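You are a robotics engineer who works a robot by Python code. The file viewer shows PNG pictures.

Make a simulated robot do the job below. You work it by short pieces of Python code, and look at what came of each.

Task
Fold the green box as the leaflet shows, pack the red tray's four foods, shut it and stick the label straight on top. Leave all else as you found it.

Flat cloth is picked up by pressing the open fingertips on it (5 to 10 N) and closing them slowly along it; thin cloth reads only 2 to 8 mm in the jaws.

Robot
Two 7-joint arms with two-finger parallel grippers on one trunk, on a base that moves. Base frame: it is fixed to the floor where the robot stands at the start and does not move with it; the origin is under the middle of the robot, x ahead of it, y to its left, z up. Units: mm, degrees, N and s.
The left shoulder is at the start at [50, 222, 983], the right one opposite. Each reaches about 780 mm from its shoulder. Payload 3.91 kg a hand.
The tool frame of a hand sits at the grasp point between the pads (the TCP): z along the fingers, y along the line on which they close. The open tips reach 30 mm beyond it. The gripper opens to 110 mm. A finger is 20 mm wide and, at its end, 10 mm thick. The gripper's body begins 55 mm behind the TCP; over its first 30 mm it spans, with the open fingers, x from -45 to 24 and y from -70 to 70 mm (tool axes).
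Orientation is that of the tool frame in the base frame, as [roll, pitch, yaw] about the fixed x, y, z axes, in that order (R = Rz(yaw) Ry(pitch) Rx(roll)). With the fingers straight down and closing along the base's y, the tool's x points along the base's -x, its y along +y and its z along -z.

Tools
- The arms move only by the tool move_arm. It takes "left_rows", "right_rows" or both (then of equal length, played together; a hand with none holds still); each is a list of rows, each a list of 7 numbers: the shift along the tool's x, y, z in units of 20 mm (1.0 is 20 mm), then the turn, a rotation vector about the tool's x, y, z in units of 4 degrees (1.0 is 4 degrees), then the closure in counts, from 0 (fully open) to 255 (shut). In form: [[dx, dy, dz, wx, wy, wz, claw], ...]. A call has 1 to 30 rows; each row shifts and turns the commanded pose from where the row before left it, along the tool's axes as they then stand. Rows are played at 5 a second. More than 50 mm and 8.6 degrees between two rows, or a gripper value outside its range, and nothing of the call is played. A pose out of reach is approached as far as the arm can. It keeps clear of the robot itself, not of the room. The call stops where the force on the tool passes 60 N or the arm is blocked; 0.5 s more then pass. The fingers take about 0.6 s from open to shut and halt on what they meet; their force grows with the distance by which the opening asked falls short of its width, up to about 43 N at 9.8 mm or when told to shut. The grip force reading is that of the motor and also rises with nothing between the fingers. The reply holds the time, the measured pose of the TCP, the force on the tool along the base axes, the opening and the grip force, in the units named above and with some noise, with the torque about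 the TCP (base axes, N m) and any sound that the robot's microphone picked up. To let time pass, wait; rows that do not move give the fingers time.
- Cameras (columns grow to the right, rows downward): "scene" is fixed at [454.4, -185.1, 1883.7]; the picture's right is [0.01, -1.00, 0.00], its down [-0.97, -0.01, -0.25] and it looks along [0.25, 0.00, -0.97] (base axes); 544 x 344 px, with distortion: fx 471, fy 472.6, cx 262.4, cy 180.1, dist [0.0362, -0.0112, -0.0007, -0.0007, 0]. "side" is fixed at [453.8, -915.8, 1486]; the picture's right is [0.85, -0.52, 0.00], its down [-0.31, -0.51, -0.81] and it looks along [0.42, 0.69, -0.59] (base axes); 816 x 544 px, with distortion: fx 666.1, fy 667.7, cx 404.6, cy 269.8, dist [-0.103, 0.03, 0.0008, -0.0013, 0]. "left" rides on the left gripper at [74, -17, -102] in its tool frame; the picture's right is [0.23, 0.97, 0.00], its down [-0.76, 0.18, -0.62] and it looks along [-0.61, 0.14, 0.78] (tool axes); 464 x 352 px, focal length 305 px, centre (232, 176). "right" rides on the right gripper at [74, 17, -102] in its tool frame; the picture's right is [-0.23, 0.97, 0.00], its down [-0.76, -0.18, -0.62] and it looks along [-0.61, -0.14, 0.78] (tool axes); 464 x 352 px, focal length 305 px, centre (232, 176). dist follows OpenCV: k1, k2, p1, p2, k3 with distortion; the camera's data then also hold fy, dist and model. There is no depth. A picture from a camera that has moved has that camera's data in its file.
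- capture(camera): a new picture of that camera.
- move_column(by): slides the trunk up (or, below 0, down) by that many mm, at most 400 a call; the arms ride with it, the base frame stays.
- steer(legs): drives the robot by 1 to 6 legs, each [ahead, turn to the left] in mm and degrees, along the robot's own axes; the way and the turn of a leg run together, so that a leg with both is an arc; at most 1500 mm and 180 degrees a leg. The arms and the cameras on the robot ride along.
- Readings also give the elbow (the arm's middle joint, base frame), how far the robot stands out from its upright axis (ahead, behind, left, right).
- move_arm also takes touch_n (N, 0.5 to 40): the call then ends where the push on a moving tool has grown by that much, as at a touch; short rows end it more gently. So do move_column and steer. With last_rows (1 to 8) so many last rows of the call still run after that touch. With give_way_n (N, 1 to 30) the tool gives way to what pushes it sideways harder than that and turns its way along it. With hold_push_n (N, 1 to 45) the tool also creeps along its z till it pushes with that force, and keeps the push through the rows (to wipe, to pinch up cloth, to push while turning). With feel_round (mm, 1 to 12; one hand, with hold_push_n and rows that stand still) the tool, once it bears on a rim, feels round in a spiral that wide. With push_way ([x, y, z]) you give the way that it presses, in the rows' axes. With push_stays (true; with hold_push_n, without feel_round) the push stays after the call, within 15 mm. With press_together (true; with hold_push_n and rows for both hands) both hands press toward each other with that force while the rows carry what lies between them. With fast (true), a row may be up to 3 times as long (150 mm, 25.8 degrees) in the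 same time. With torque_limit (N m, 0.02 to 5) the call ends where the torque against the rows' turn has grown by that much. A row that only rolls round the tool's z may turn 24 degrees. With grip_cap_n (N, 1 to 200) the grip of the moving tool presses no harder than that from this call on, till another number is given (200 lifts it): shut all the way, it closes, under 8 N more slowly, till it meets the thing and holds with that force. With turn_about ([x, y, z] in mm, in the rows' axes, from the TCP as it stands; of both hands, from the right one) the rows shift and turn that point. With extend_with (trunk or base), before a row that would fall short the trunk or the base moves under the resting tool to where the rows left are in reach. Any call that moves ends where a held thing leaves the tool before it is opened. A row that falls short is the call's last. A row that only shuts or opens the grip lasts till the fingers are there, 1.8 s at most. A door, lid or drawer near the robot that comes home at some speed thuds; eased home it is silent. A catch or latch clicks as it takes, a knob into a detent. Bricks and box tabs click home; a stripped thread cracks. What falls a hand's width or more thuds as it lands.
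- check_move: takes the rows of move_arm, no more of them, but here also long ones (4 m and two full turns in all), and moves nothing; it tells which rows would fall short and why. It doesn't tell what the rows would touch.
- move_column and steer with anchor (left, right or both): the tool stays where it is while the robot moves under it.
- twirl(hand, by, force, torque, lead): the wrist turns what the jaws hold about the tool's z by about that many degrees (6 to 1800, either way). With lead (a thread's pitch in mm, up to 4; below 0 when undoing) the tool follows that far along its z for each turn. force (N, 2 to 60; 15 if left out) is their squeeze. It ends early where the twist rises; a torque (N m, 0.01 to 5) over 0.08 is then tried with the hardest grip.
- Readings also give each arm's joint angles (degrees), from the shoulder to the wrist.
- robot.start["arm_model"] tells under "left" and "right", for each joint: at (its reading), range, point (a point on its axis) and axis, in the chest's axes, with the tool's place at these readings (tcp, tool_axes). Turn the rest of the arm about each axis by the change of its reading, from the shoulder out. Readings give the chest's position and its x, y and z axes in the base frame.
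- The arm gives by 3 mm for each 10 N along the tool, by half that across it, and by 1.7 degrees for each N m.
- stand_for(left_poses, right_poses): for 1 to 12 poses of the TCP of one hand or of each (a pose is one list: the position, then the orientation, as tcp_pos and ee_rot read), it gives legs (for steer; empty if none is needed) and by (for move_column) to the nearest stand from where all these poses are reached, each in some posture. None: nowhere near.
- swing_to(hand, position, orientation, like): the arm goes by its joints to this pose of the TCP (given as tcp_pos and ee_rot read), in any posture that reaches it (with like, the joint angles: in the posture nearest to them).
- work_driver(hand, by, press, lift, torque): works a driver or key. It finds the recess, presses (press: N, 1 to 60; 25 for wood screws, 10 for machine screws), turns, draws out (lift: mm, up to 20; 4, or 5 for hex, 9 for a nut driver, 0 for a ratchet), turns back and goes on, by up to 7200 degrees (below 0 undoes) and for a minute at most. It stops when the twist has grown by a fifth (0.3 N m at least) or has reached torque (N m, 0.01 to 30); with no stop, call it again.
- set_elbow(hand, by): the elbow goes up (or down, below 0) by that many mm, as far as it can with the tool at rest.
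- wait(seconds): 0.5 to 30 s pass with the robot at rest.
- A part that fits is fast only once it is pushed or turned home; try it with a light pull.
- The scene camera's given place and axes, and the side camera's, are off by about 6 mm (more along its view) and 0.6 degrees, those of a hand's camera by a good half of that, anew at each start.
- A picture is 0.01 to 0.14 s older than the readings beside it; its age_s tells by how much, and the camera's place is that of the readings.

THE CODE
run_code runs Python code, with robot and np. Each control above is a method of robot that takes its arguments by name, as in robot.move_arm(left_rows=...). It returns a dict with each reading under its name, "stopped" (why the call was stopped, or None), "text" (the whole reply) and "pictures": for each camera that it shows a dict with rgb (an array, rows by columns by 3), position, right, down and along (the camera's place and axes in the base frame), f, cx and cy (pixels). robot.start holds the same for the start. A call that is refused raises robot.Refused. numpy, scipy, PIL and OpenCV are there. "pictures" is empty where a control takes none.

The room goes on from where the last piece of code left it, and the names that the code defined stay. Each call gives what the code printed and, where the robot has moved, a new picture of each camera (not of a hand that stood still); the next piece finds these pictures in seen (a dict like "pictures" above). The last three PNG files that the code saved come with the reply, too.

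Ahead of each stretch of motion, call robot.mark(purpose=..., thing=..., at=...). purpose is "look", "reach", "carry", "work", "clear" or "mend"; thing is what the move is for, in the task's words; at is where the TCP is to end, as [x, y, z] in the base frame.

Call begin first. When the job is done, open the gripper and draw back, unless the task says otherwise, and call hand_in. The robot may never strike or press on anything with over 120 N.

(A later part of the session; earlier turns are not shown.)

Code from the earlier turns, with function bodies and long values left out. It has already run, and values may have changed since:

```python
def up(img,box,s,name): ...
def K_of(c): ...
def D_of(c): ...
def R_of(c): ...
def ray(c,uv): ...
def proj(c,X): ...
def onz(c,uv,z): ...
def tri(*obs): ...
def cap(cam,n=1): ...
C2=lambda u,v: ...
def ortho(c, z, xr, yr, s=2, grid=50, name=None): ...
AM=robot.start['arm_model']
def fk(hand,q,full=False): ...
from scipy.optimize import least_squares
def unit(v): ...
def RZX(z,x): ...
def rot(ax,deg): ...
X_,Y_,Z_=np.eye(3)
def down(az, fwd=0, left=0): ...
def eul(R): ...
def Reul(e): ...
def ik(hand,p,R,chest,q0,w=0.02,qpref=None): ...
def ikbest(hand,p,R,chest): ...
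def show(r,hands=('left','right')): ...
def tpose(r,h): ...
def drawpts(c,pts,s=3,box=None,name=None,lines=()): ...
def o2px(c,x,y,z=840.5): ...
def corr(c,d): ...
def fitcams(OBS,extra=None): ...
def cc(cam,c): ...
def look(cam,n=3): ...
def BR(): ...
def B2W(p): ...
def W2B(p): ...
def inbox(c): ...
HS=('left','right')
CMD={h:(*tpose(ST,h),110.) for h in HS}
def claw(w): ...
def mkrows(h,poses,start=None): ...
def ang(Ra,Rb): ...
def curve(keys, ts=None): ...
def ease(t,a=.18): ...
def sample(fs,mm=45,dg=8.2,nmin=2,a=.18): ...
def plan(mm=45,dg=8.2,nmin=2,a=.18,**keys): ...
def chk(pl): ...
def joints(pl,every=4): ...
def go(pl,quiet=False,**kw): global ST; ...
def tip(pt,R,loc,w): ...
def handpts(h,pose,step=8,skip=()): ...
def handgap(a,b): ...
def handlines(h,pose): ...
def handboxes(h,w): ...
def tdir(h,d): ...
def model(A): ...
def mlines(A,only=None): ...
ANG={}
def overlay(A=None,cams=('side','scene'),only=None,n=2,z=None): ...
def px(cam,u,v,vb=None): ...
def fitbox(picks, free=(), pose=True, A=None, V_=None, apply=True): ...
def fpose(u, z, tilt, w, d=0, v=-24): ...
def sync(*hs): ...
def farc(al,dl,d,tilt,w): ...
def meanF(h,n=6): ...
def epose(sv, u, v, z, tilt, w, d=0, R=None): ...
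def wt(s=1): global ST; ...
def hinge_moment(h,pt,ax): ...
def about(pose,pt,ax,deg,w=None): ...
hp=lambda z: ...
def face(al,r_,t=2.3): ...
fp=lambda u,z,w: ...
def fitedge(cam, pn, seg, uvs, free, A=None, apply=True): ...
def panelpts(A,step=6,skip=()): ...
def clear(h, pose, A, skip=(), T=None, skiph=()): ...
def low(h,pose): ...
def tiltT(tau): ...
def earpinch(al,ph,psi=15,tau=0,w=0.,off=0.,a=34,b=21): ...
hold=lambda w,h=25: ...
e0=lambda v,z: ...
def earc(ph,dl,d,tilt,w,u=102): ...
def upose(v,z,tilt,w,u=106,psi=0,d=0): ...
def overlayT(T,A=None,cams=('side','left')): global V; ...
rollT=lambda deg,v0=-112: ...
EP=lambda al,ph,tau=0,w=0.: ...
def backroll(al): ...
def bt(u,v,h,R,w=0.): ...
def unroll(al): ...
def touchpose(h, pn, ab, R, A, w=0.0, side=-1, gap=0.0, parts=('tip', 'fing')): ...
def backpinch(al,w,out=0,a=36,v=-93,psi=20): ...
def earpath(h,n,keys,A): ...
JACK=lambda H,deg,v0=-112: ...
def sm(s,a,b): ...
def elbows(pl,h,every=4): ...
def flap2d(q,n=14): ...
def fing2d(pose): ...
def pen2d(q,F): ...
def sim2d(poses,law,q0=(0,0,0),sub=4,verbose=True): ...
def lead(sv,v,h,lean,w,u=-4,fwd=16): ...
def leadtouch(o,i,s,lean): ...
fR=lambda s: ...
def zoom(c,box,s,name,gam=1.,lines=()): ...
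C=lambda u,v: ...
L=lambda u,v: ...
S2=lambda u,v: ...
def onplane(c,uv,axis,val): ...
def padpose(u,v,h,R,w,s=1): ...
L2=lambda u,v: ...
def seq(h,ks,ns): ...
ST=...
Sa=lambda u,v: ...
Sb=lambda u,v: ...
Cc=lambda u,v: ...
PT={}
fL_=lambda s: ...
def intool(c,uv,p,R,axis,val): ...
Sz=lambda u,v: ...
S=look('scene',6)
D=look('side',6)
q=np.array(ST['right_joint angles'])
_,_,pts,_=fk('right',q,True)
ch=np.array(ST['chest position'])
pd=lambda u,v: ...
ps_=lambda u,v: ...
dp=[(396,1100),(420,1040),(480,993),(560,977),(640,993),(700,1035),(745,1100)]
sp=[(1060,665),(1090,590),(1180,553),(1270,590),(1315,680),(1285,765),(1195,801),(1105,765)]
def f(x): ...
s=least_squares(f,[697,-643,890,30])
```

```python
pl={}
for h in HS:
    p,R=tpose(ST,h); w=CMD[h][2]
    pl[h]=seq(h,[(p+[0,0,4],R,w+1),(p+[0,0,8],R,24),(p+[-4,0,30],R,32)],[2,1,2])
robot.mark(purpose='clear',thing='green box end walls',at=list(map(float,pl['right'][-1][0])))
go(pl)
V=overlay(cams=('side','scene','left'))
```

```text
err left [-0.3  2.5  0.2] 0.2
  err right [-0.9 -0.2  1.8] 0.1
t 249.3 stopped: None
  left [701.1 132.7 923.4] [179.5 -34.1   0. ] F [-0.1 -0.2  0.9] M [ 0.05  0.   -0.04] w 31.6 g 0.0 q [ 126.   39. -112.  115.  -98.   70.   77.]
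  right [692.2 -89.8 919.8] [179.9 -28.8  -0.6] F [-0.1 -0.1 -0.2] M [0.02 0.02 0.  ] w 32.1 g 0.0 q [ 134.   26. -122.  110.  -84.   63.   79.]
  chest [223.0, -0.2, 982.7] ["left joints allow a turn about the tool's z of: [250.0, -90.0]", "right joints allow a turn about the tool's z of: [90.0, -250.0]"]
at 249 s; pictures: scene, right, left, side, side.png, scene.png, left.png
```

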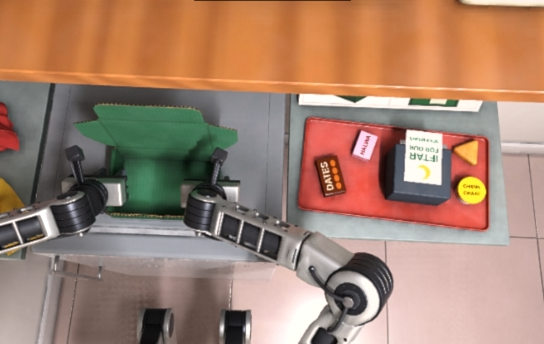

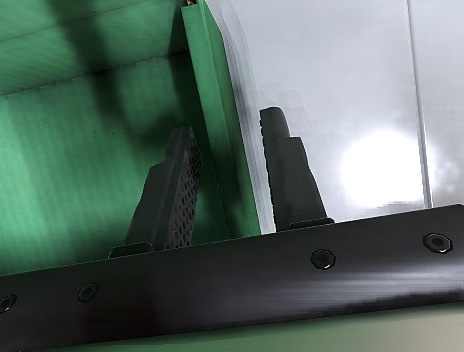

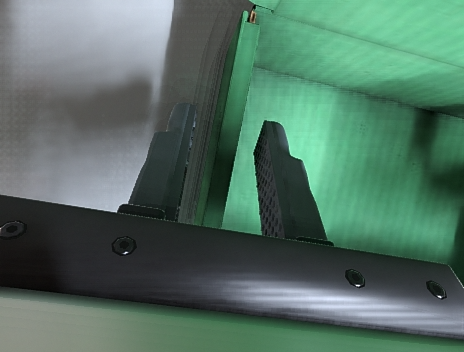

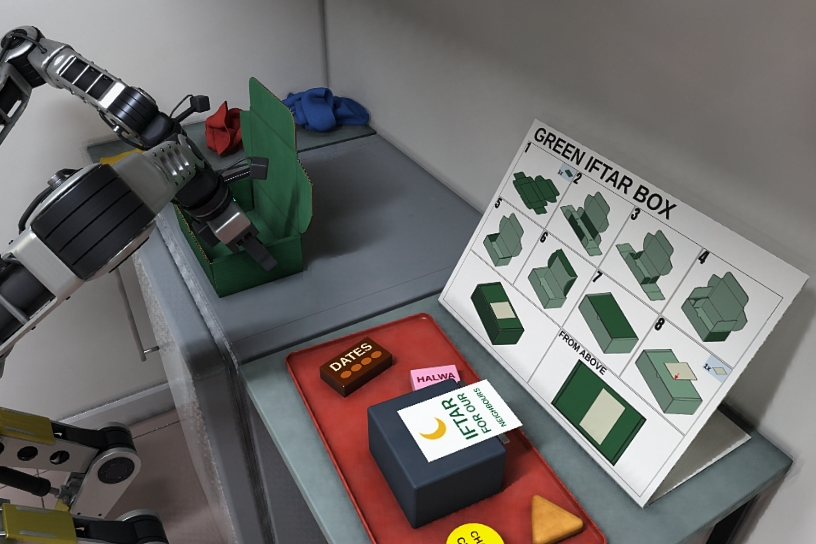

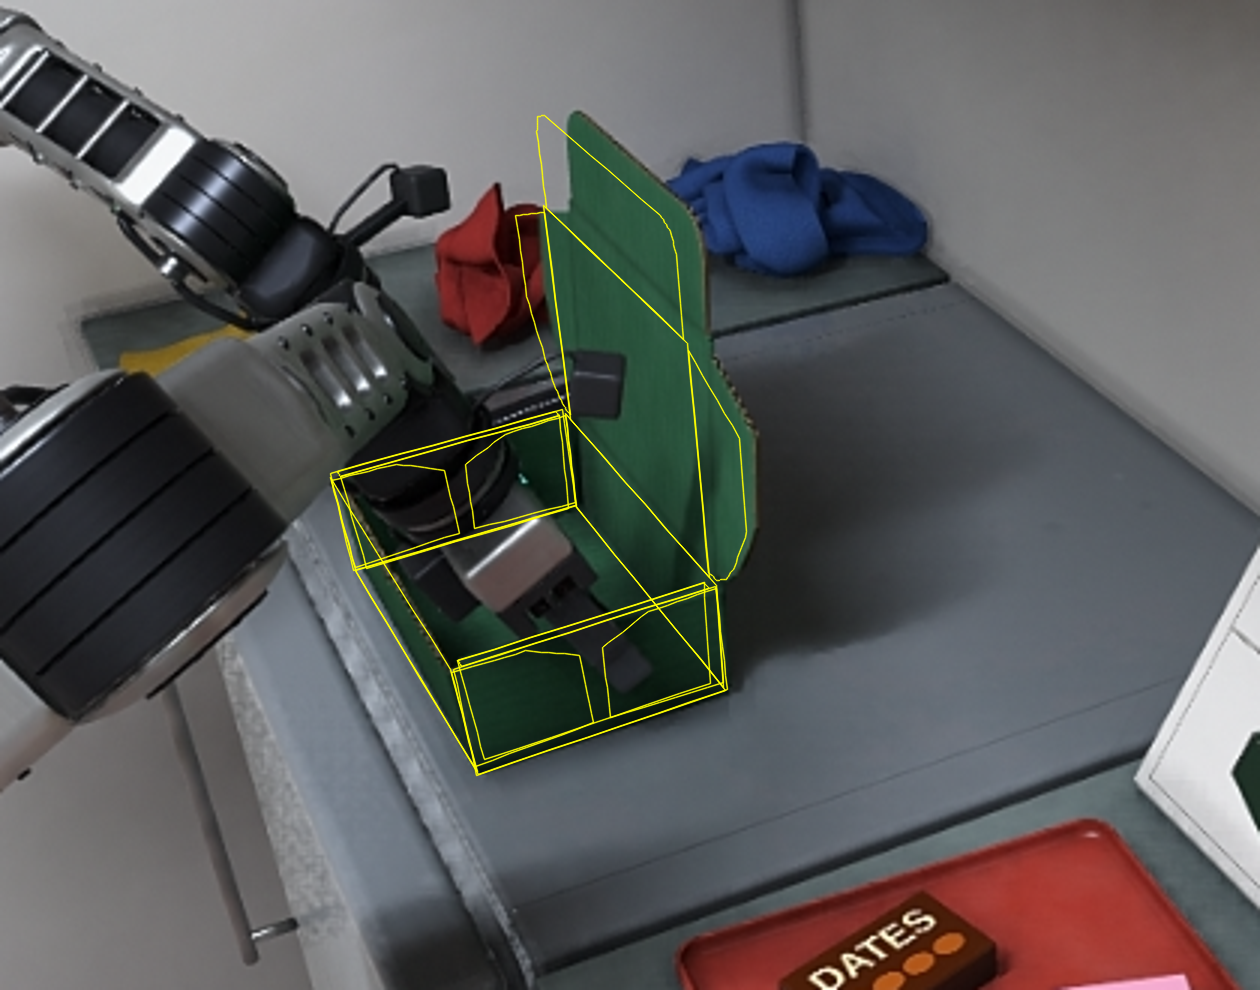

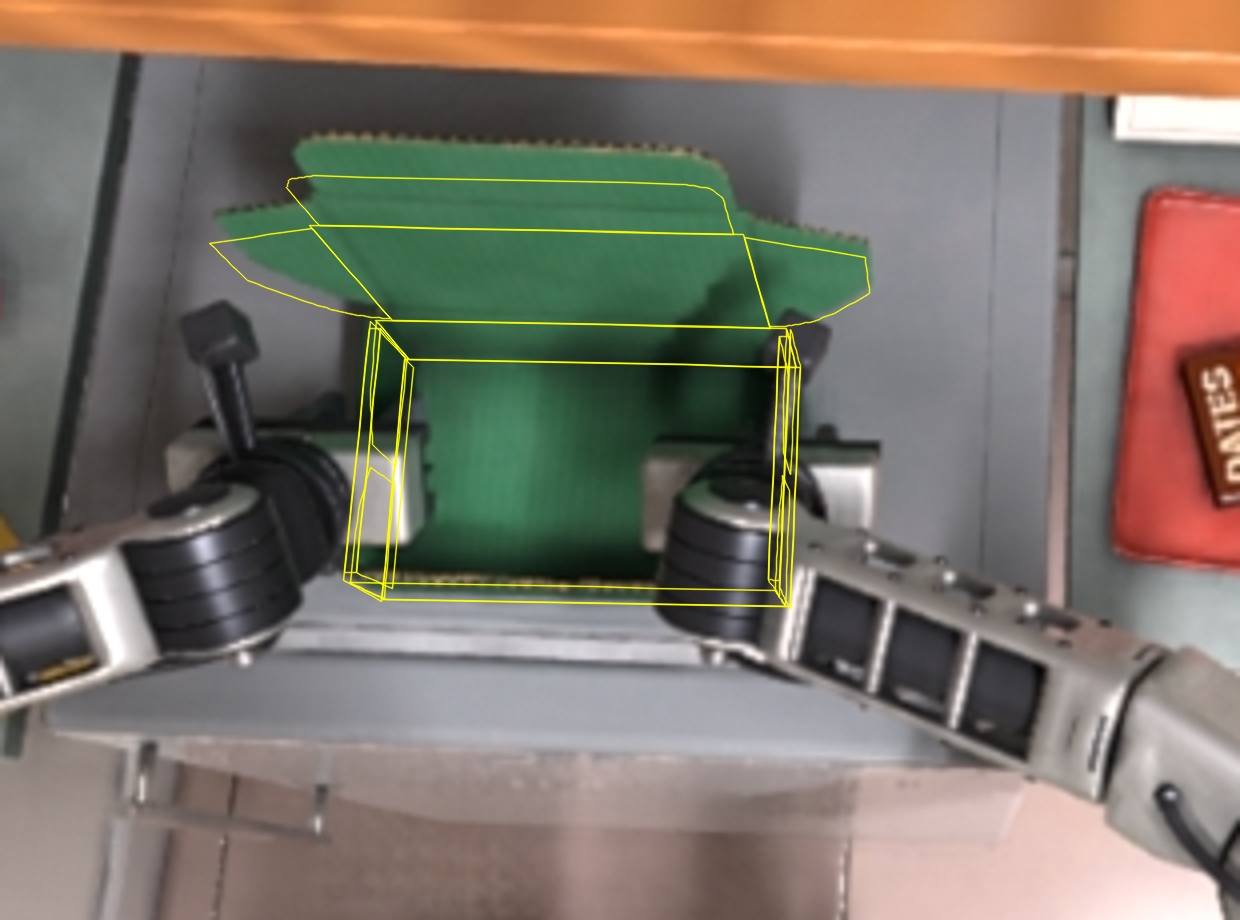

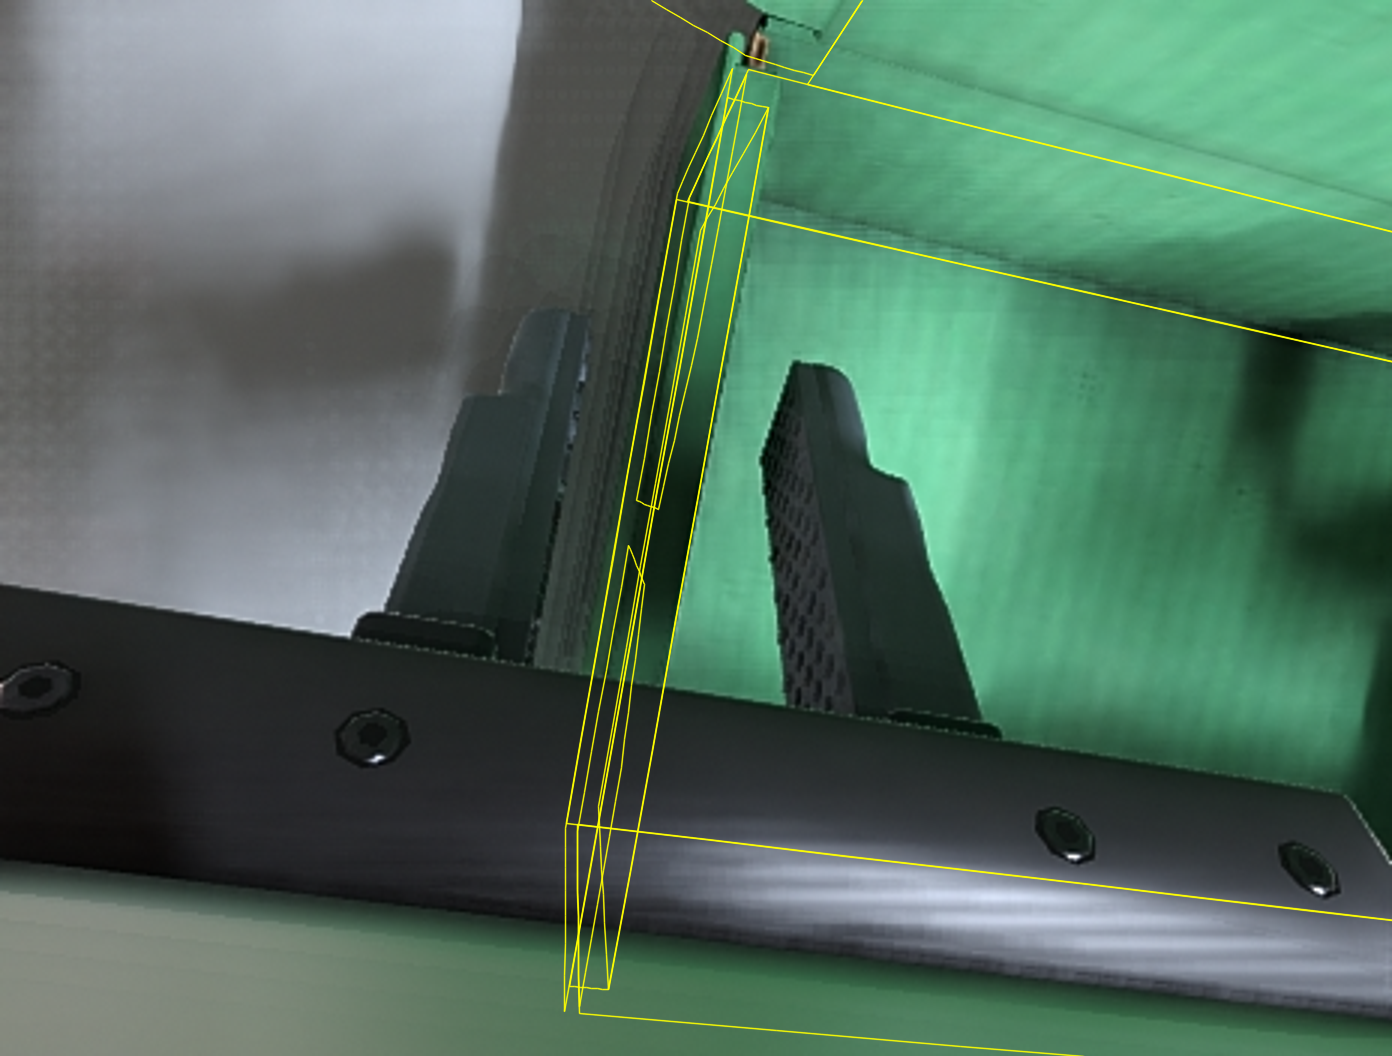

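```python
V['right']=look('right')
fitbox([('side','base',(-69.5,-113.5),px('side',478,775)),('side','base',(69.5,-113.5),px('side',724,690)),
        ('side','fL',(108,56),px('side',541,211)),('scene','fL',(108,56),px('scene',217,214)),('scene','fR',(108,-56),px('scene',867,241)),
        ('left','B',(64.6,101),px('left',820,36)),('left','base',(67.5,104),px('left',756,200))],free=('B','lid'))
RD=down(103)
def W(p,R,w): return tip(p,R,[0,0,30],w)
DR=60
kr=[bt(-12,-113,88,down(5,27,0),40),W([655,-190,965],down(50,14,0),80),W([729-DR,-341,935],RD,100)]
kl=[bt(-8,113,88,down(0,34,0),32),bt(-50,160,130,down(0,34,0),32),bt(-90,215,160,down(-15,34,0),32)]
pl=plan(left=kl,right=kr); chk(pl)
for i in range(0,len(pl['left']),2): print(i,clear('right',pl['right'][i],ANG)[:2],clear('left',pl['left'][i],ANG)[:2])
elbows(pl,'right',5); elbows(pl,'left',10)
ch=np.array(ST['chest position'])+[DR,0,0]
q=np.array(ST['right_joint angles'],float)
for i,(p,R,w) in enumerate(pl['right']): q,e=ik('right',p,R,ST['chest position'],q)
def tl(az,tilt): # hand az, wrist leaning toward the camera side by tilt
    return down(az)@rot(Y_,-tilt)
for n,ps in [('dates',W([729,-341,859],RD,95)),('box',bt(0,70,4,down(90),90)),('sam',W([785,-655,859],tl(112,18),70)),('sam15',W([785,-655,859],tl(112,15),70)),('boxsam',bt(-24,-30,4,tl(180,18),60)),('cup',W([700,-644.6,862],down(90),75)),('halwa',W([802,-419,861],down(70),75))]:
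    q2,e=ik('right',ps[0],ps[1],ch,q); print(n,q2.round(),round(e,1),ps[1][:,2].round(2))
```

```text
pose [693.8  20.9  -1. ] {'B': np.float64(85.3), 'lid': np.float64(0.1)} res mm [-0.9  0.2  2.2  1.7  0.2  0.8  0.8  0.1  1.8  0.2  2.1  0.4 -6.7 -0.8]
19 rows: every row is in reach
0 [(9.1, 'iR', 'fing'), (10.5, 'sR', 'fing')] [(9.9, 'iL', 'tip'), (10.2, 'oL', 'tip')]
2 [(17.8, 'sR', 'tip'), (18.0, 'iR', 'tip')] [(9.5, 'iL', 'tip'), (10.7, 'oL', 'tip')]
4 [(25.8, 'sR', 'tip'), (27.0, 'iR', 'tip')] [(12.7, 'sL', 'tip'), (12.9, 'iL', 'tip')]
6 [(34.7, 'sR', 'tip'), (35.4, 'oR', 'tip')] [(26.5, 'sL', 'tip'), (27.8, 'iL', 'tip')]
8 [(58.0, 'oR', 'tip'), (58.1, 'sR', 'tip')] [(41.8, 'sL', 'tip'), (43.3, 'oL', 'tip')]
10 [(91.8, 'oR', 'tip'), (92.8, 'sR', 'tip')] [(58.8, 'sL', 'tip'), (59.6, 'oL', 'tip')]
12 [(101.2, 'fR', 'cam'), (117.6, 'tuck', 'cam')] [(76.5, 'sL', 'tip'), (76.8, 'oL', 'tip')]
14 [(111.4, 'fR', 'cam'), (142.1, 'lid', 'cam')] [(95.7, 'oL', 'tip'), (96.2, 'sL', 'tip')]
16 [(129.8, 'fR', 'cam'), (169.4, 'lid', 'cam')] [(113.1, 'oL', 'tip'), (114.1, 'sL', 'tip')]
18 [(138.3, 'fR', 'cam'), (180.4, 'lid', 'cam')] [(119.2, 'oL', 'tip'), (120.2, 'sL', 'tip')]
right 0 elbow [ 475. -337. 1170.] wrist [ 599.  -88. 1091.] [ 135.   26. -121.  110.  -83.   63.   79.] 0.0
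right 5 elbow [ 445. -375. 1173.] wrist [ 583. -122. 1163.] [ 140.   34. -114.  109.  -70.   76.   45.] 0.0
right 10 elbow [ 424. -429. 1135.] wrist [ 610. -213. 1179.] [ 137.   48. -112.  105.  -66.   90.   -6.] 0.0
right 15 elbow [ 413. -459. 1098.] wrist [ 653. -312. 1164.] [ 132.   56. -113.   93.  -68.   99.  -58.] 0.0
right 18 elbow [ 415. -462. 1090.] wrist [ 669. -341. 1155.] [ 130.   57. -113.   88.  -69.  102.  -74.] 0.0
left 0 elbow [ 475.  392. 1121.] wrist [ 594.  132. 1082.] [ 126.   38. -112.  115.  -97.   70.   78.] 0.0
left 10 elbow [ 406.  444. 1131.] wrist [ 524.  183. 1164.] [ 140.   52. -106.  123.  -84.   81.   69.] 0.0
left 18 elbow [ 359.  482. 1101.] wrist [ 485.  240. 1195.] [ 146.   64. -102.  126.  -78.   90.   45.] 0.0
dates [ 123.   61. -116.   95.  -74.   92.  -72.] 0.0 [ 0.  0. -1.]
box [ 118.   -5. -107.   75.  -58.   80.  -16.] 0.0 [ 0.  0. -1.]
sam [ 113.   55. -123.   35.  -84.   80. -135.] 0.0 [ 0.12 -0.29 -0.95]
sam15 [ 110.   51. -121.   24.  -80.   83. -141.] 0.1 [ 0.1  -0.24 -0.97]
boxsam [ 119.   17. -101.  114.  -84.   79.  -84.] 0.0 [ 0.31 -0.01 -0.95]
cup [ 119.   64. -121.   37.  -79.   97. -120.] 0.0 [ 0.  0. -1.]
halwa [ 117.   51. -118.   64.  -72.   92.  -61.] 0.0 [ 0.  0. -1.]
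at 249 s; pictures: scene, side
```

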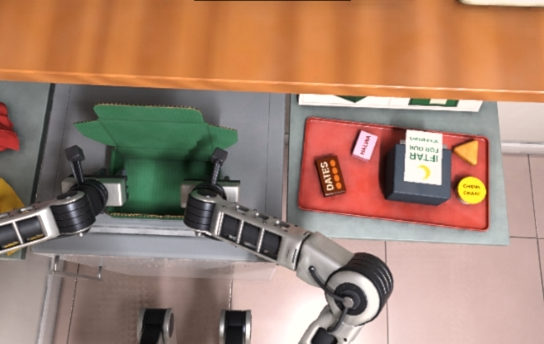

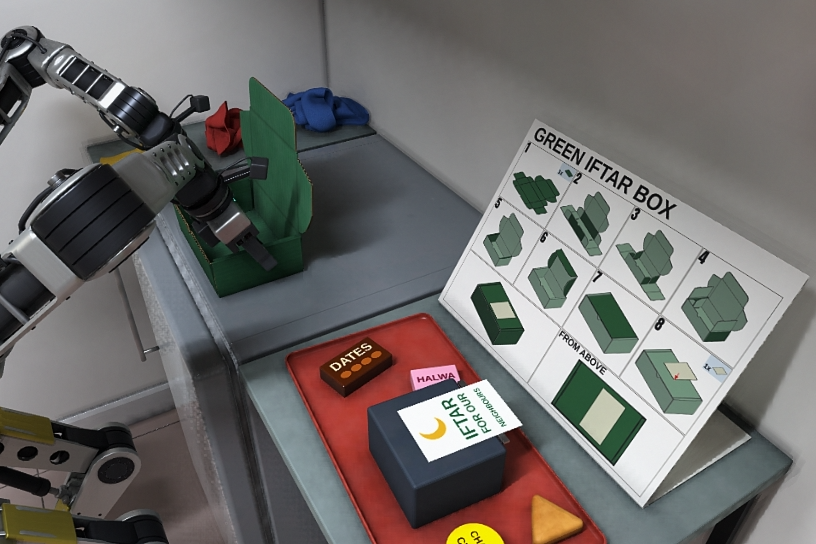

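```python
robot.mark(purpose='reach',thing='dates',at=[729,-341,889])
go(pl)
ST=robot.steer(legs=[[DR,0]]); show(ST); sync()
V=overlay(cams=('side','scene'))
c=look('right'); V['right']=c
DAT=np.array([[683,-328,876],[694,-372.7,876],[774.7,-355.2,876],[764,-307.9,876],[683,-328,876]])
drawpts(c,[],3,None,'right.png',[DAT]);
```

```text
err left [1.3 2.2 0. ] 0.4
  err right [ 1.3 -0.4  1.2] 0.1
t 253.7 stopped: None
  left [ 592.1  239.9 1037.5] [-170.2  -32.7  -18.5] F [-0.6 -0.5  0.1] M [-0.01  0.02 -0.01] w 31.6 g 0.0 q [ 145.   65. -102.  127.  -78.   90.   45.]
  right [ 670.3 -341.4  966.2] [1.80e+02 1.00e-01 1.03e+02] F [ 0.3 -0.1  0. ] M [-0.03  0.02  0.  ] w 100.2 g 0.1 q [ 130.   57. -113.   89.  -70.  102.  -74.]
  chest [222.8, 0.5, 985.7] ["left joints allow a turn about the tool's z of: [210.0, -130.0]", "right joints allow a turn about the tool's z of: [250.0, -100.0]"]
t 258.0 stopped: stopped in leg 1: the robot was blocked (base on something outside, ahead, 0.43 m up); the commanded pose is now the measured one
  left [ 601.1  239.9 1037.6] [-170.2  -32.7  -18.5] F [-0.1 -0.7  0.7] M [ 0.01 -0.01  0.  ] w 31.6 g 0.0 q [ 145.   65. -102.  127.  -78.   90.   45.]
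  right [ 679.7 -340.4  966.3] [1.80e+02 1.00e-01 1.03e+02] F [-0.1 -0.2  0.3] M [-0.01  0.   -0.02] w 100.2 g 0.0 q [ 130.   57. -113.   88.  -70.  102.  -74.]
  chest [232.3, -0.8, 985.1] ['stops so far: 1', 'stopped in leg 1: the robot was blocked (base on something outside, ahead, 0.43 m up); the commanded pose is now the measured one']
at 258 s; pictures: scene, right, left, side, side.png, scene.png, right.png
```

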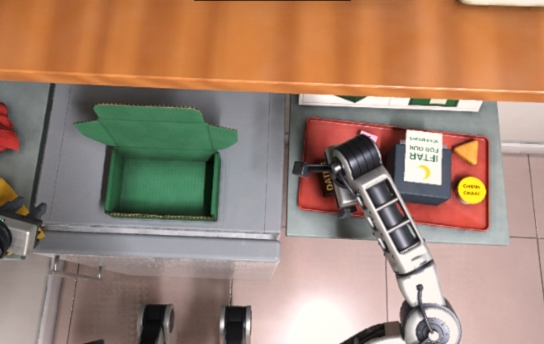

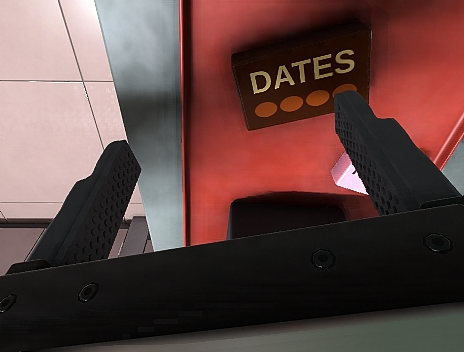

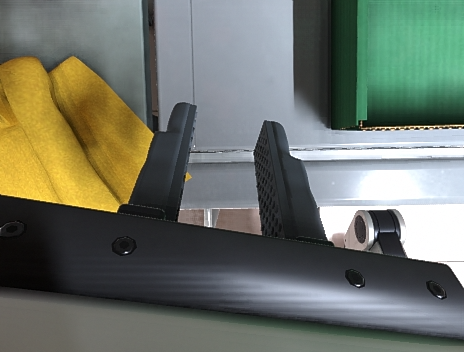

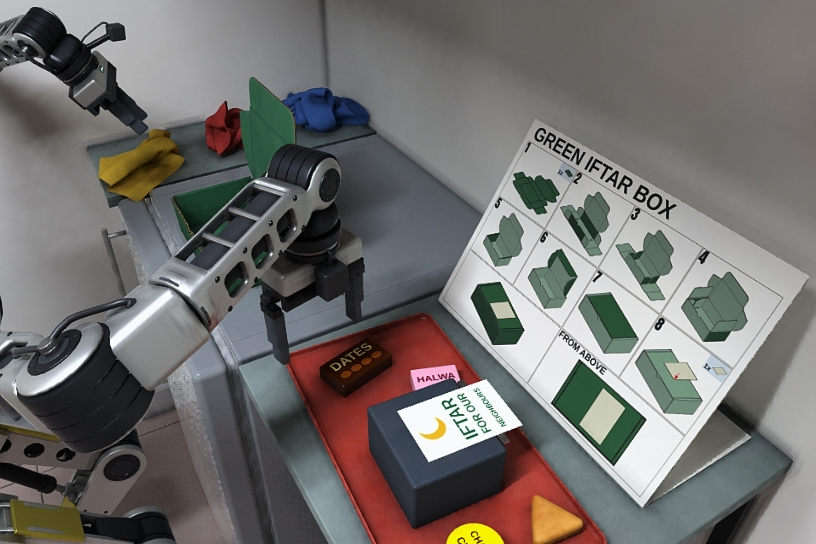

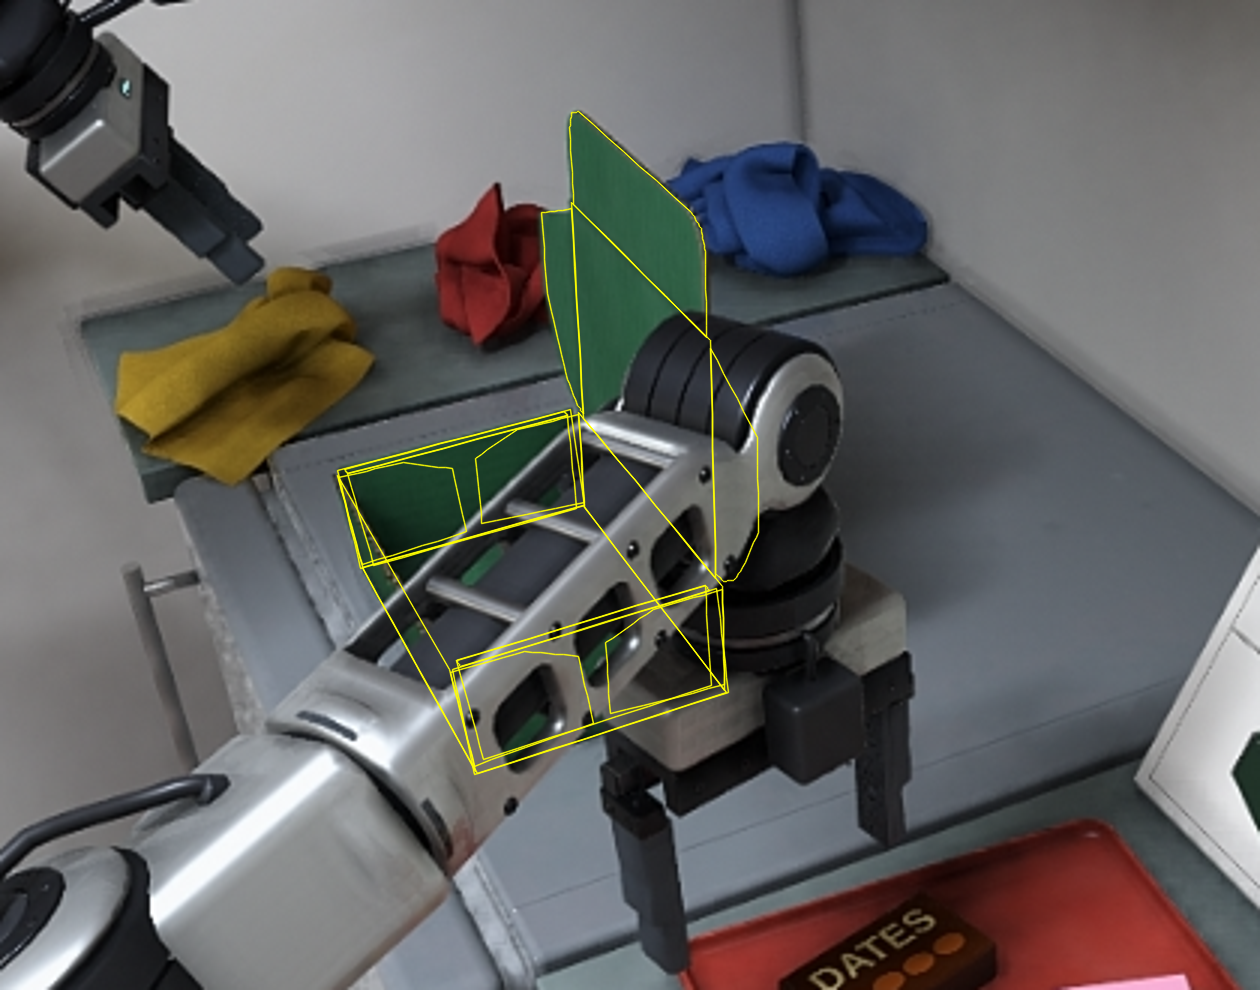

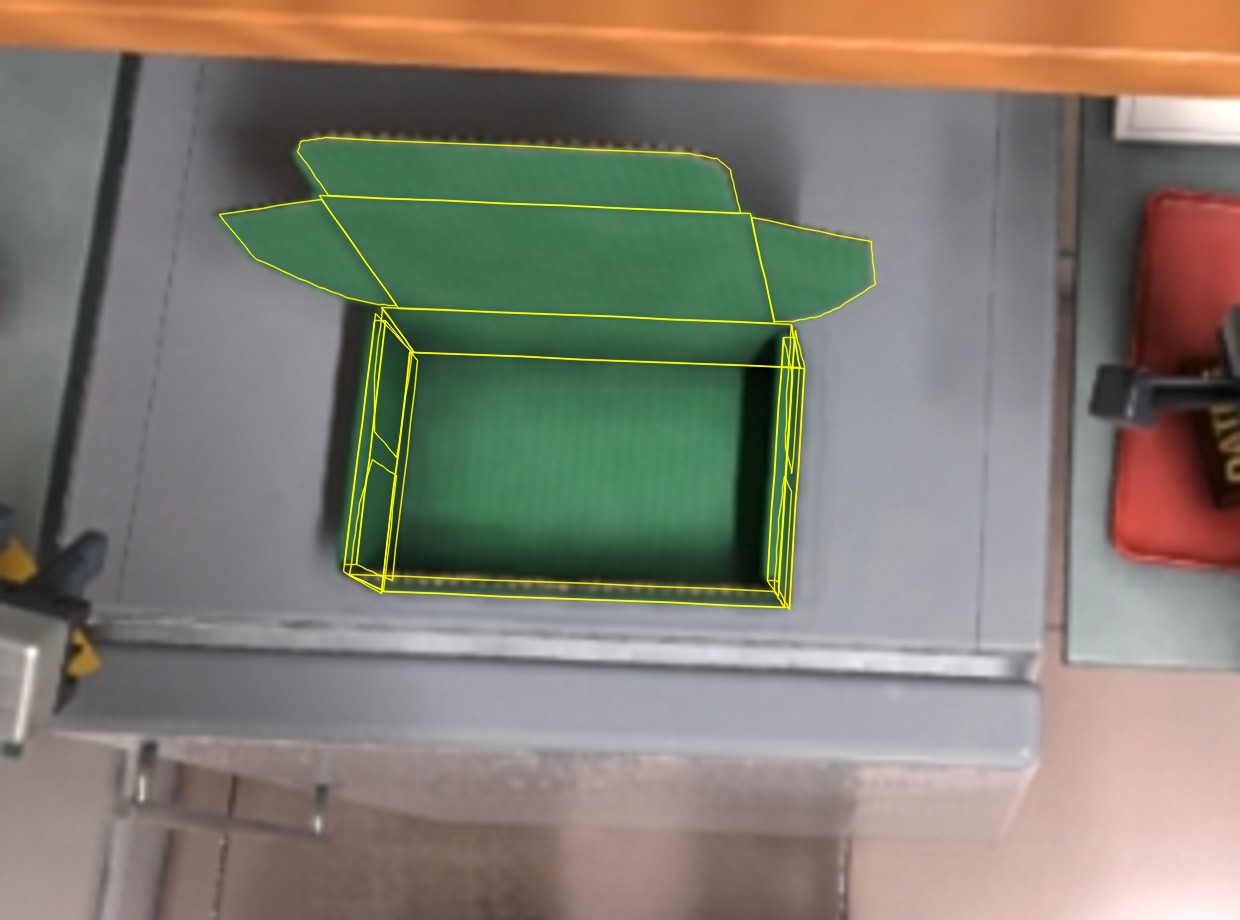

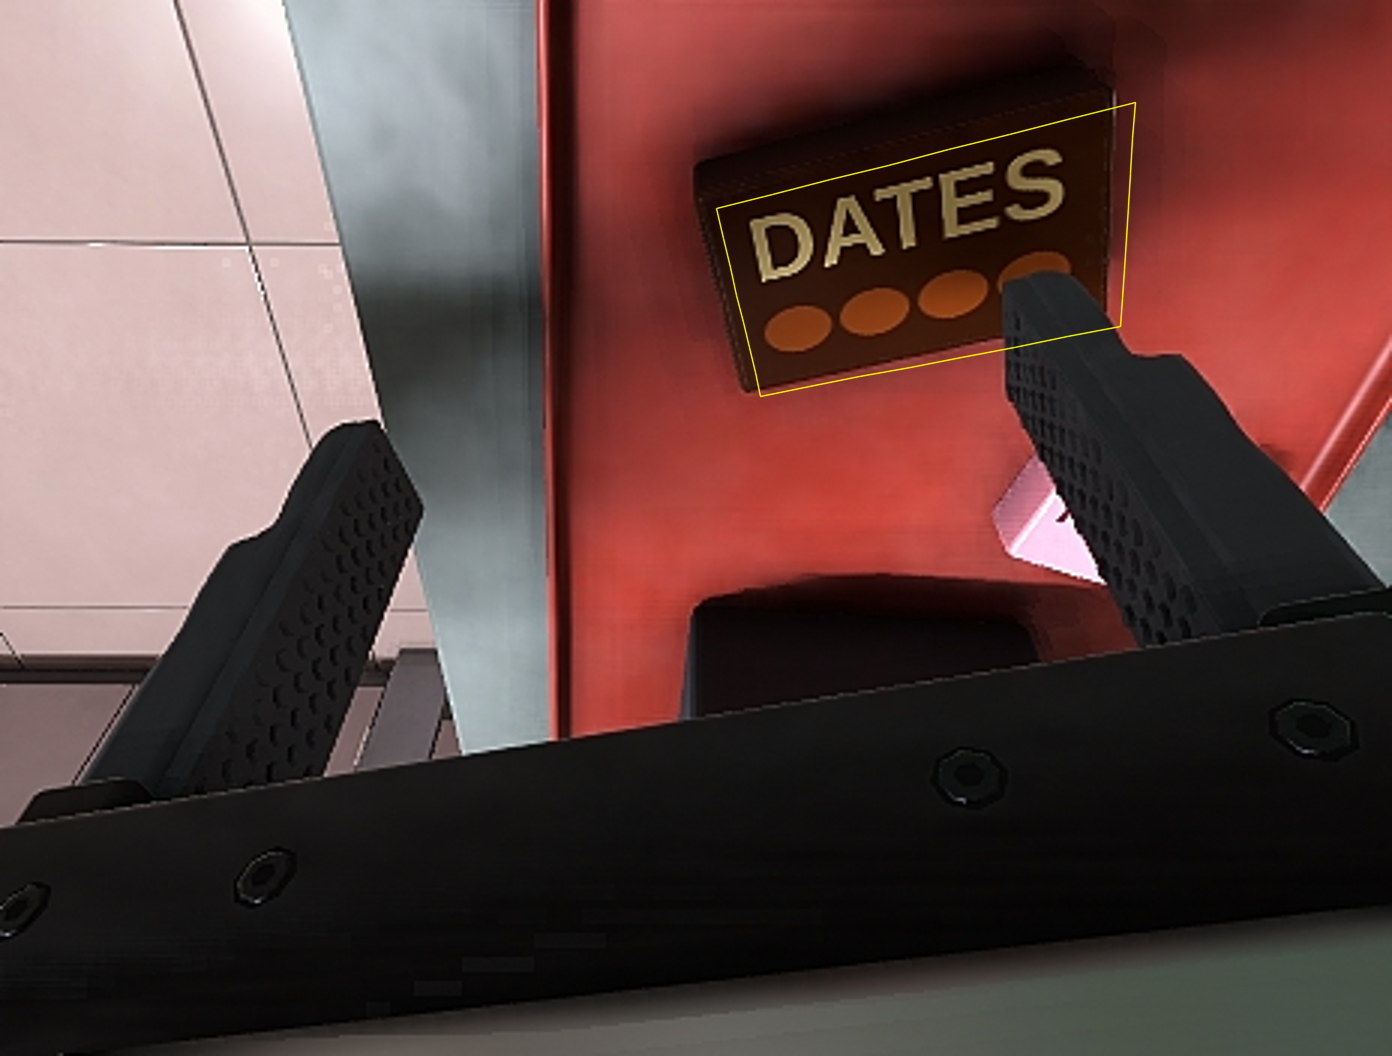

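```python
print(ST['text'])
S2=look('scene',5); D2=look('side',5)
zoom(S2,(40,220,320,344),5,'scene.png',.8); zoom(D2,(0,200,300,544),4,'side.png',.7)
print(onz(S2,(236,305),450).round(),onz(S2,(158,303),450).round())
print('door top front',onz(S2,(236,258),835).round(), 'bottom',onz(S2,(236,278),60).round())
```

```text
time_s: 258.0
left_tcp_pos: [601.1, 239.9, 1037.6]
left_ee_rot: [-170.2, -32.7, -18.5]
left_wrist_force: [-0.1, -0.7, 0.7]
left_moment: [0.01, -0.01, 0.0]
left_gripper_width: 31.6
left_finger_force: 0.0
left_joint angles: [145.0, 64.8, -101.6, 126.6, -78.2, 90.4, 45.4]
left_elbow: [368.3, 482.4, 1102.6]
right_tcp_pos: [679.7, -340.4, 966.3]
right_ee_rot: [180.0, 0.1, 103.0]
right_wrist_force: [-0.1, -0.2, 0.3]
right_moment: [-0.01, 0.0, -0.02]
right_gripper_width: 100.2
right_finger_force: 0.0
right_joint angles: [129.6, 56.9, -113.0, 88.4, -69.6, 101.5, -73.7]
right_elbow: [423.4, -461.1, 1093.1]
trunk travel left (down, up): [-227.0, 255.0]
robot x, y, heading: [233.3, -1.4, 0.0]
stands out: [512.0, 293.0, 546.0, 529.0]
chest position: [232.3, -0.8, 985.1]
chest axes: [[1.0, -0.0001, -0.0002], [0.0001, 1.0, 0.0], [0.0002, 0.0, 1.0]]
stops so far: 1
stopped in leg 1: the robot was blocked (base on something outside, ahead, 0.43 m up); the commanded pose is now the measured one
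[ 445. -120.  450.] [446. 109. 450.]
door top front [ 547. -134.  835.] bottom [541. -98.  60.]
at 258 s; pictures: scene.png, side.png
```

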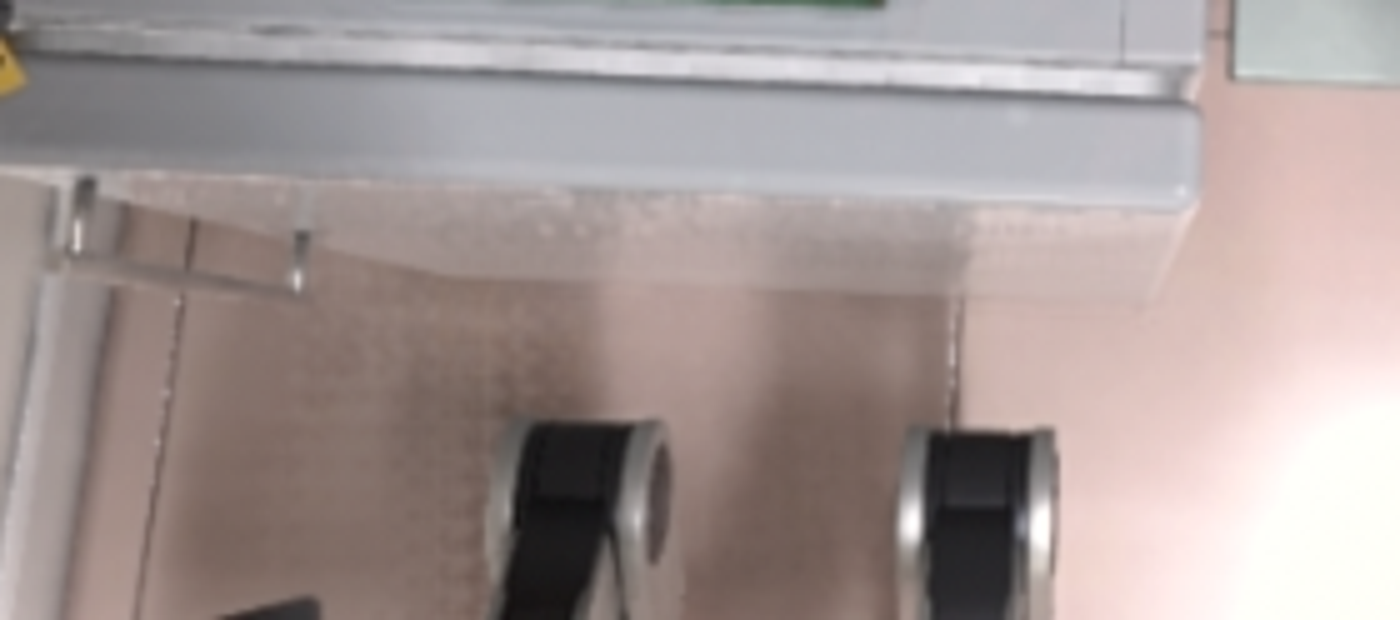

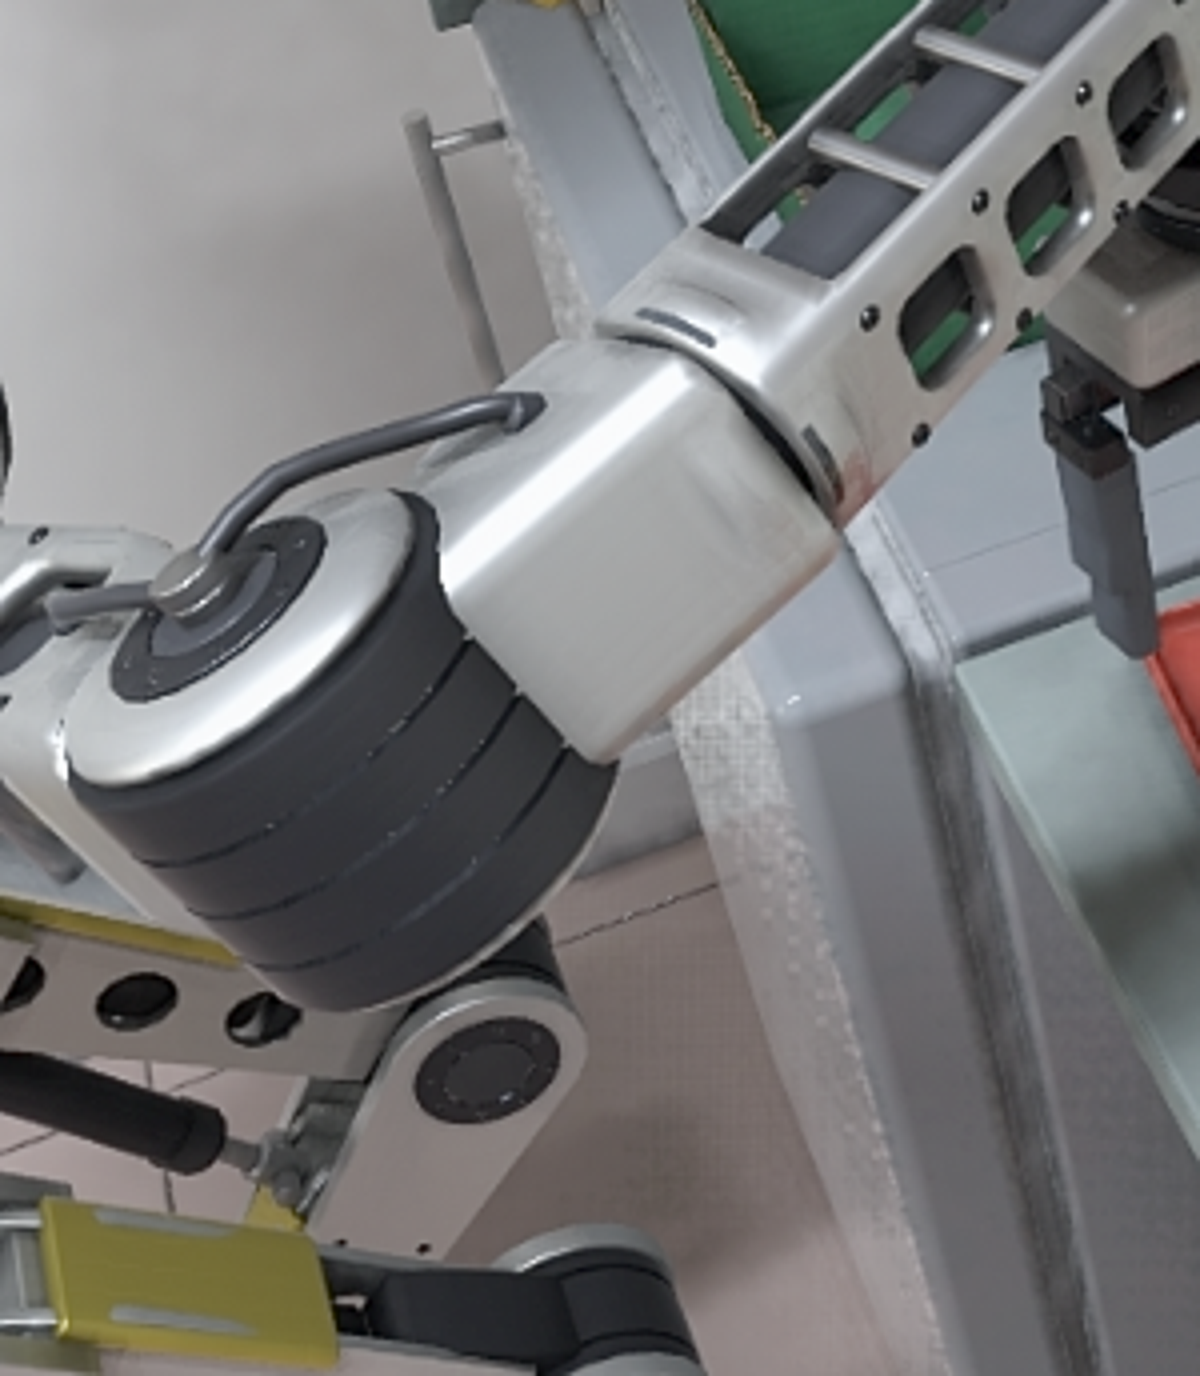

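```python
c=V['right']
zoom(c,(210,10,400,150),7,'right.png',.45)
for a,b in [((703,203),(639,738)),((745,391),(686,772)),((1104,325),(784,709)),((1113,93),(735,673))]:
    print(onz(c,np.array(a)/3,876).round(1), tri((c,np.array(a)/3),(D,np.array(b)/2)))
print('floor corner',onz(c,np.array((695,165))/3,855).round(1),onz(c,np.array((1075,65))/3,855).round(1))
```

```text
[ 680.4 -326.9  876. ] (array([ 681.11309893, -327.88379635,  873.70961356]), [0.7225950349805185, 0.7225950349804409])
[ 690.3 -371.4  876. ] (array([ 691.85251795, -372.11839986,  875.60666391]), [1.5350481277954866, 1.535048127795413])
[ 770.9 -355.   876. ] (array([ 772.81053985, -355.51645312,  875.62080795]), [1.528821113364636, 1.5288211133643566])
[ 759.3 -306.3  876. ] (array([ 762.11206063, -306.90879648,  874.61529922]), [2.032900989619483, 2.0329009896195194])
floor corner [ 678.8 -325.7  855. ] [ 758.8 -305.8  855. ]
at 258 s; pictures: right.png
```

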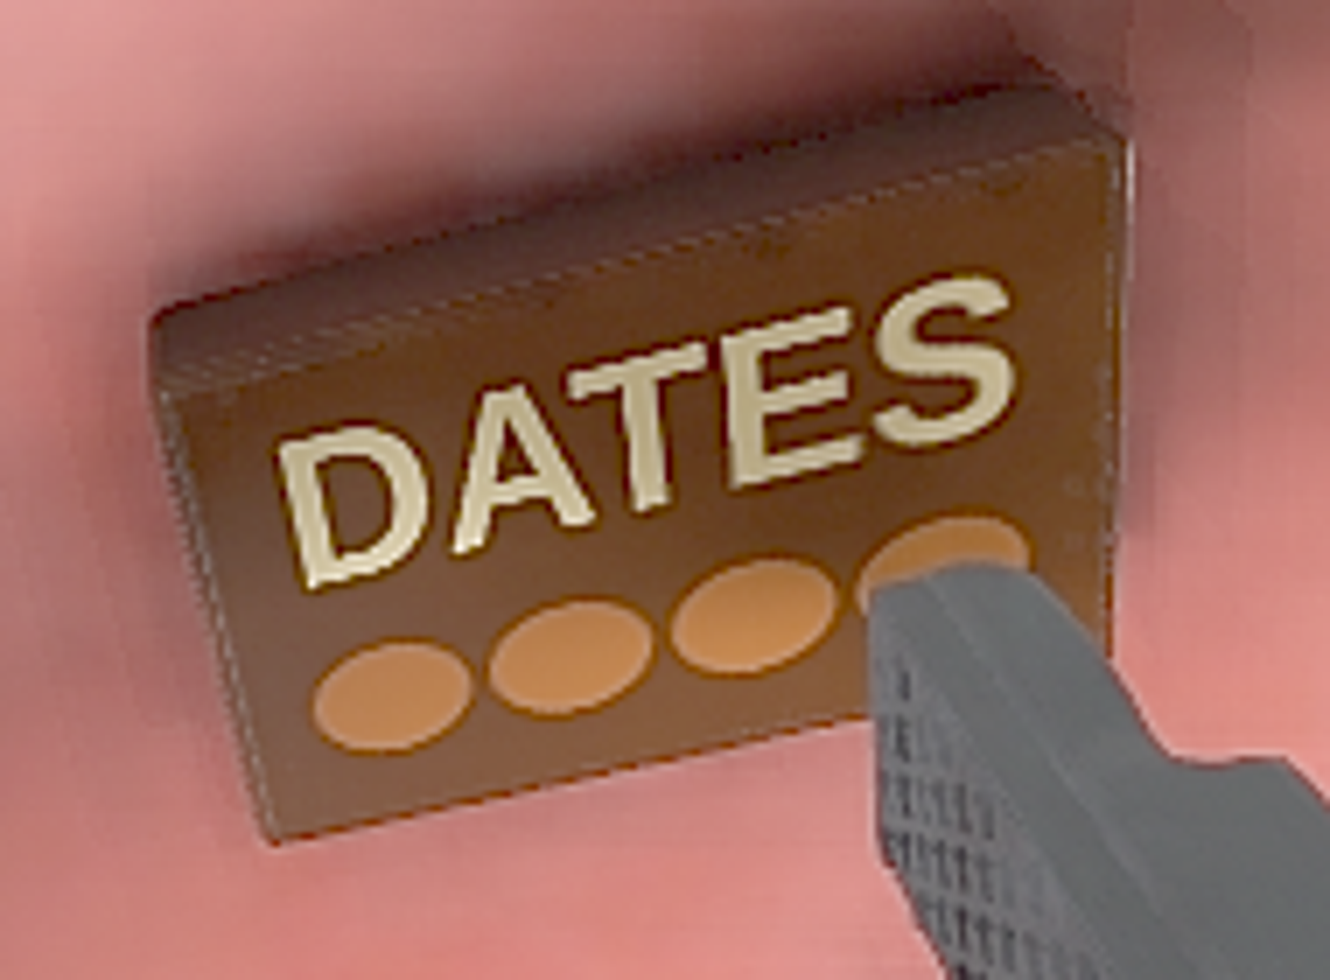

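```python
g=np.array([725.5,-340,859.])
robot.mark(purpose='reach',thing='dates',at=[725.5,-340,889])
pl=plan(right=[W(g+[-12,0,52],RD,100),W(g+[0,0,22],RD,100),W(g,RD,100)],mm=30)
go(pl)
go({'right':[W(g,RD,70)]},grip_cap_n=12); 
kr=[W(g+[-2,5,45],RD,70),W([705,-250,945],down(97),70),bt(1,-120,98,down(90),70),bt(1,-68,84,down(90),70)]
pl=plan(right=kr)
print(min(clear('right',p,ANG)[0] for p in pl['right']))
if 78<ST['right_gripper_width']<86:
    robot.mark(purpose='carry',thing='dates',at=list(map(float,bt(1,-68,4.5,down(90))[0])))
    go(pl)
V=overlay(cams=('side','scene','right'))
```

```text
err right [-0.1  1.   0.7] 0.1
t 259.7 stopped: None
  right [ 725.4 -339.   889.7] [1.80e+02 1.00e-01 1.03e+02] F [0.3 0.  0.6] M [ 0.   -0.01 -0.01] w 100.2 g 0.0 q [ 118.   53. -114.   82.  -74.   91.  -77.]
  chest [232.3, -0.8, 985.1] ["right joints allow a turn about the tool's z of: [250.0, -90.0]", 'stops so far: 1']
  err right [0.2 0.4 1.5] 0.1
t 261.3 stopped: None
  right [ 725.7 -339.6  890.5] [1.799e+02 1.000e-01 1.030e+02] F [-0.3 -0.5  0.3] M [-0.01  0.01  0.02] w 84.6 g 10.5 q [ 118.   53. -114.   82.  -74.   91.  -77.]
  chest [232.3, -0.8, 985.1] ["right joints allow a turn about the tool's z of: [250.0, -90.0]", 'stops so far: 1']
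(24.8, 'lid', 'fing')
  err right [-0.8 -0.4  1.4] 0.1
t 263.9 stopped: None
  right [692.8 -47.5 968. ] [-1.799e+02  1.000e-01  8.900e+01] F [-0.2 -0.5 -0.9] M [ 0.    0.01 -0.03] w 84.6 g 10.5 q [ 124.   16. -106.   78.  -57.   91.  -30.]
  chest [232.4, -0.8, 984.9] ["right joints allow a turn about the tool's z of: [220.0, -150.0]", 'stops so far: 1']
at 264 s; pictures: scene, right, side, side.png, scene.png, right.png
```

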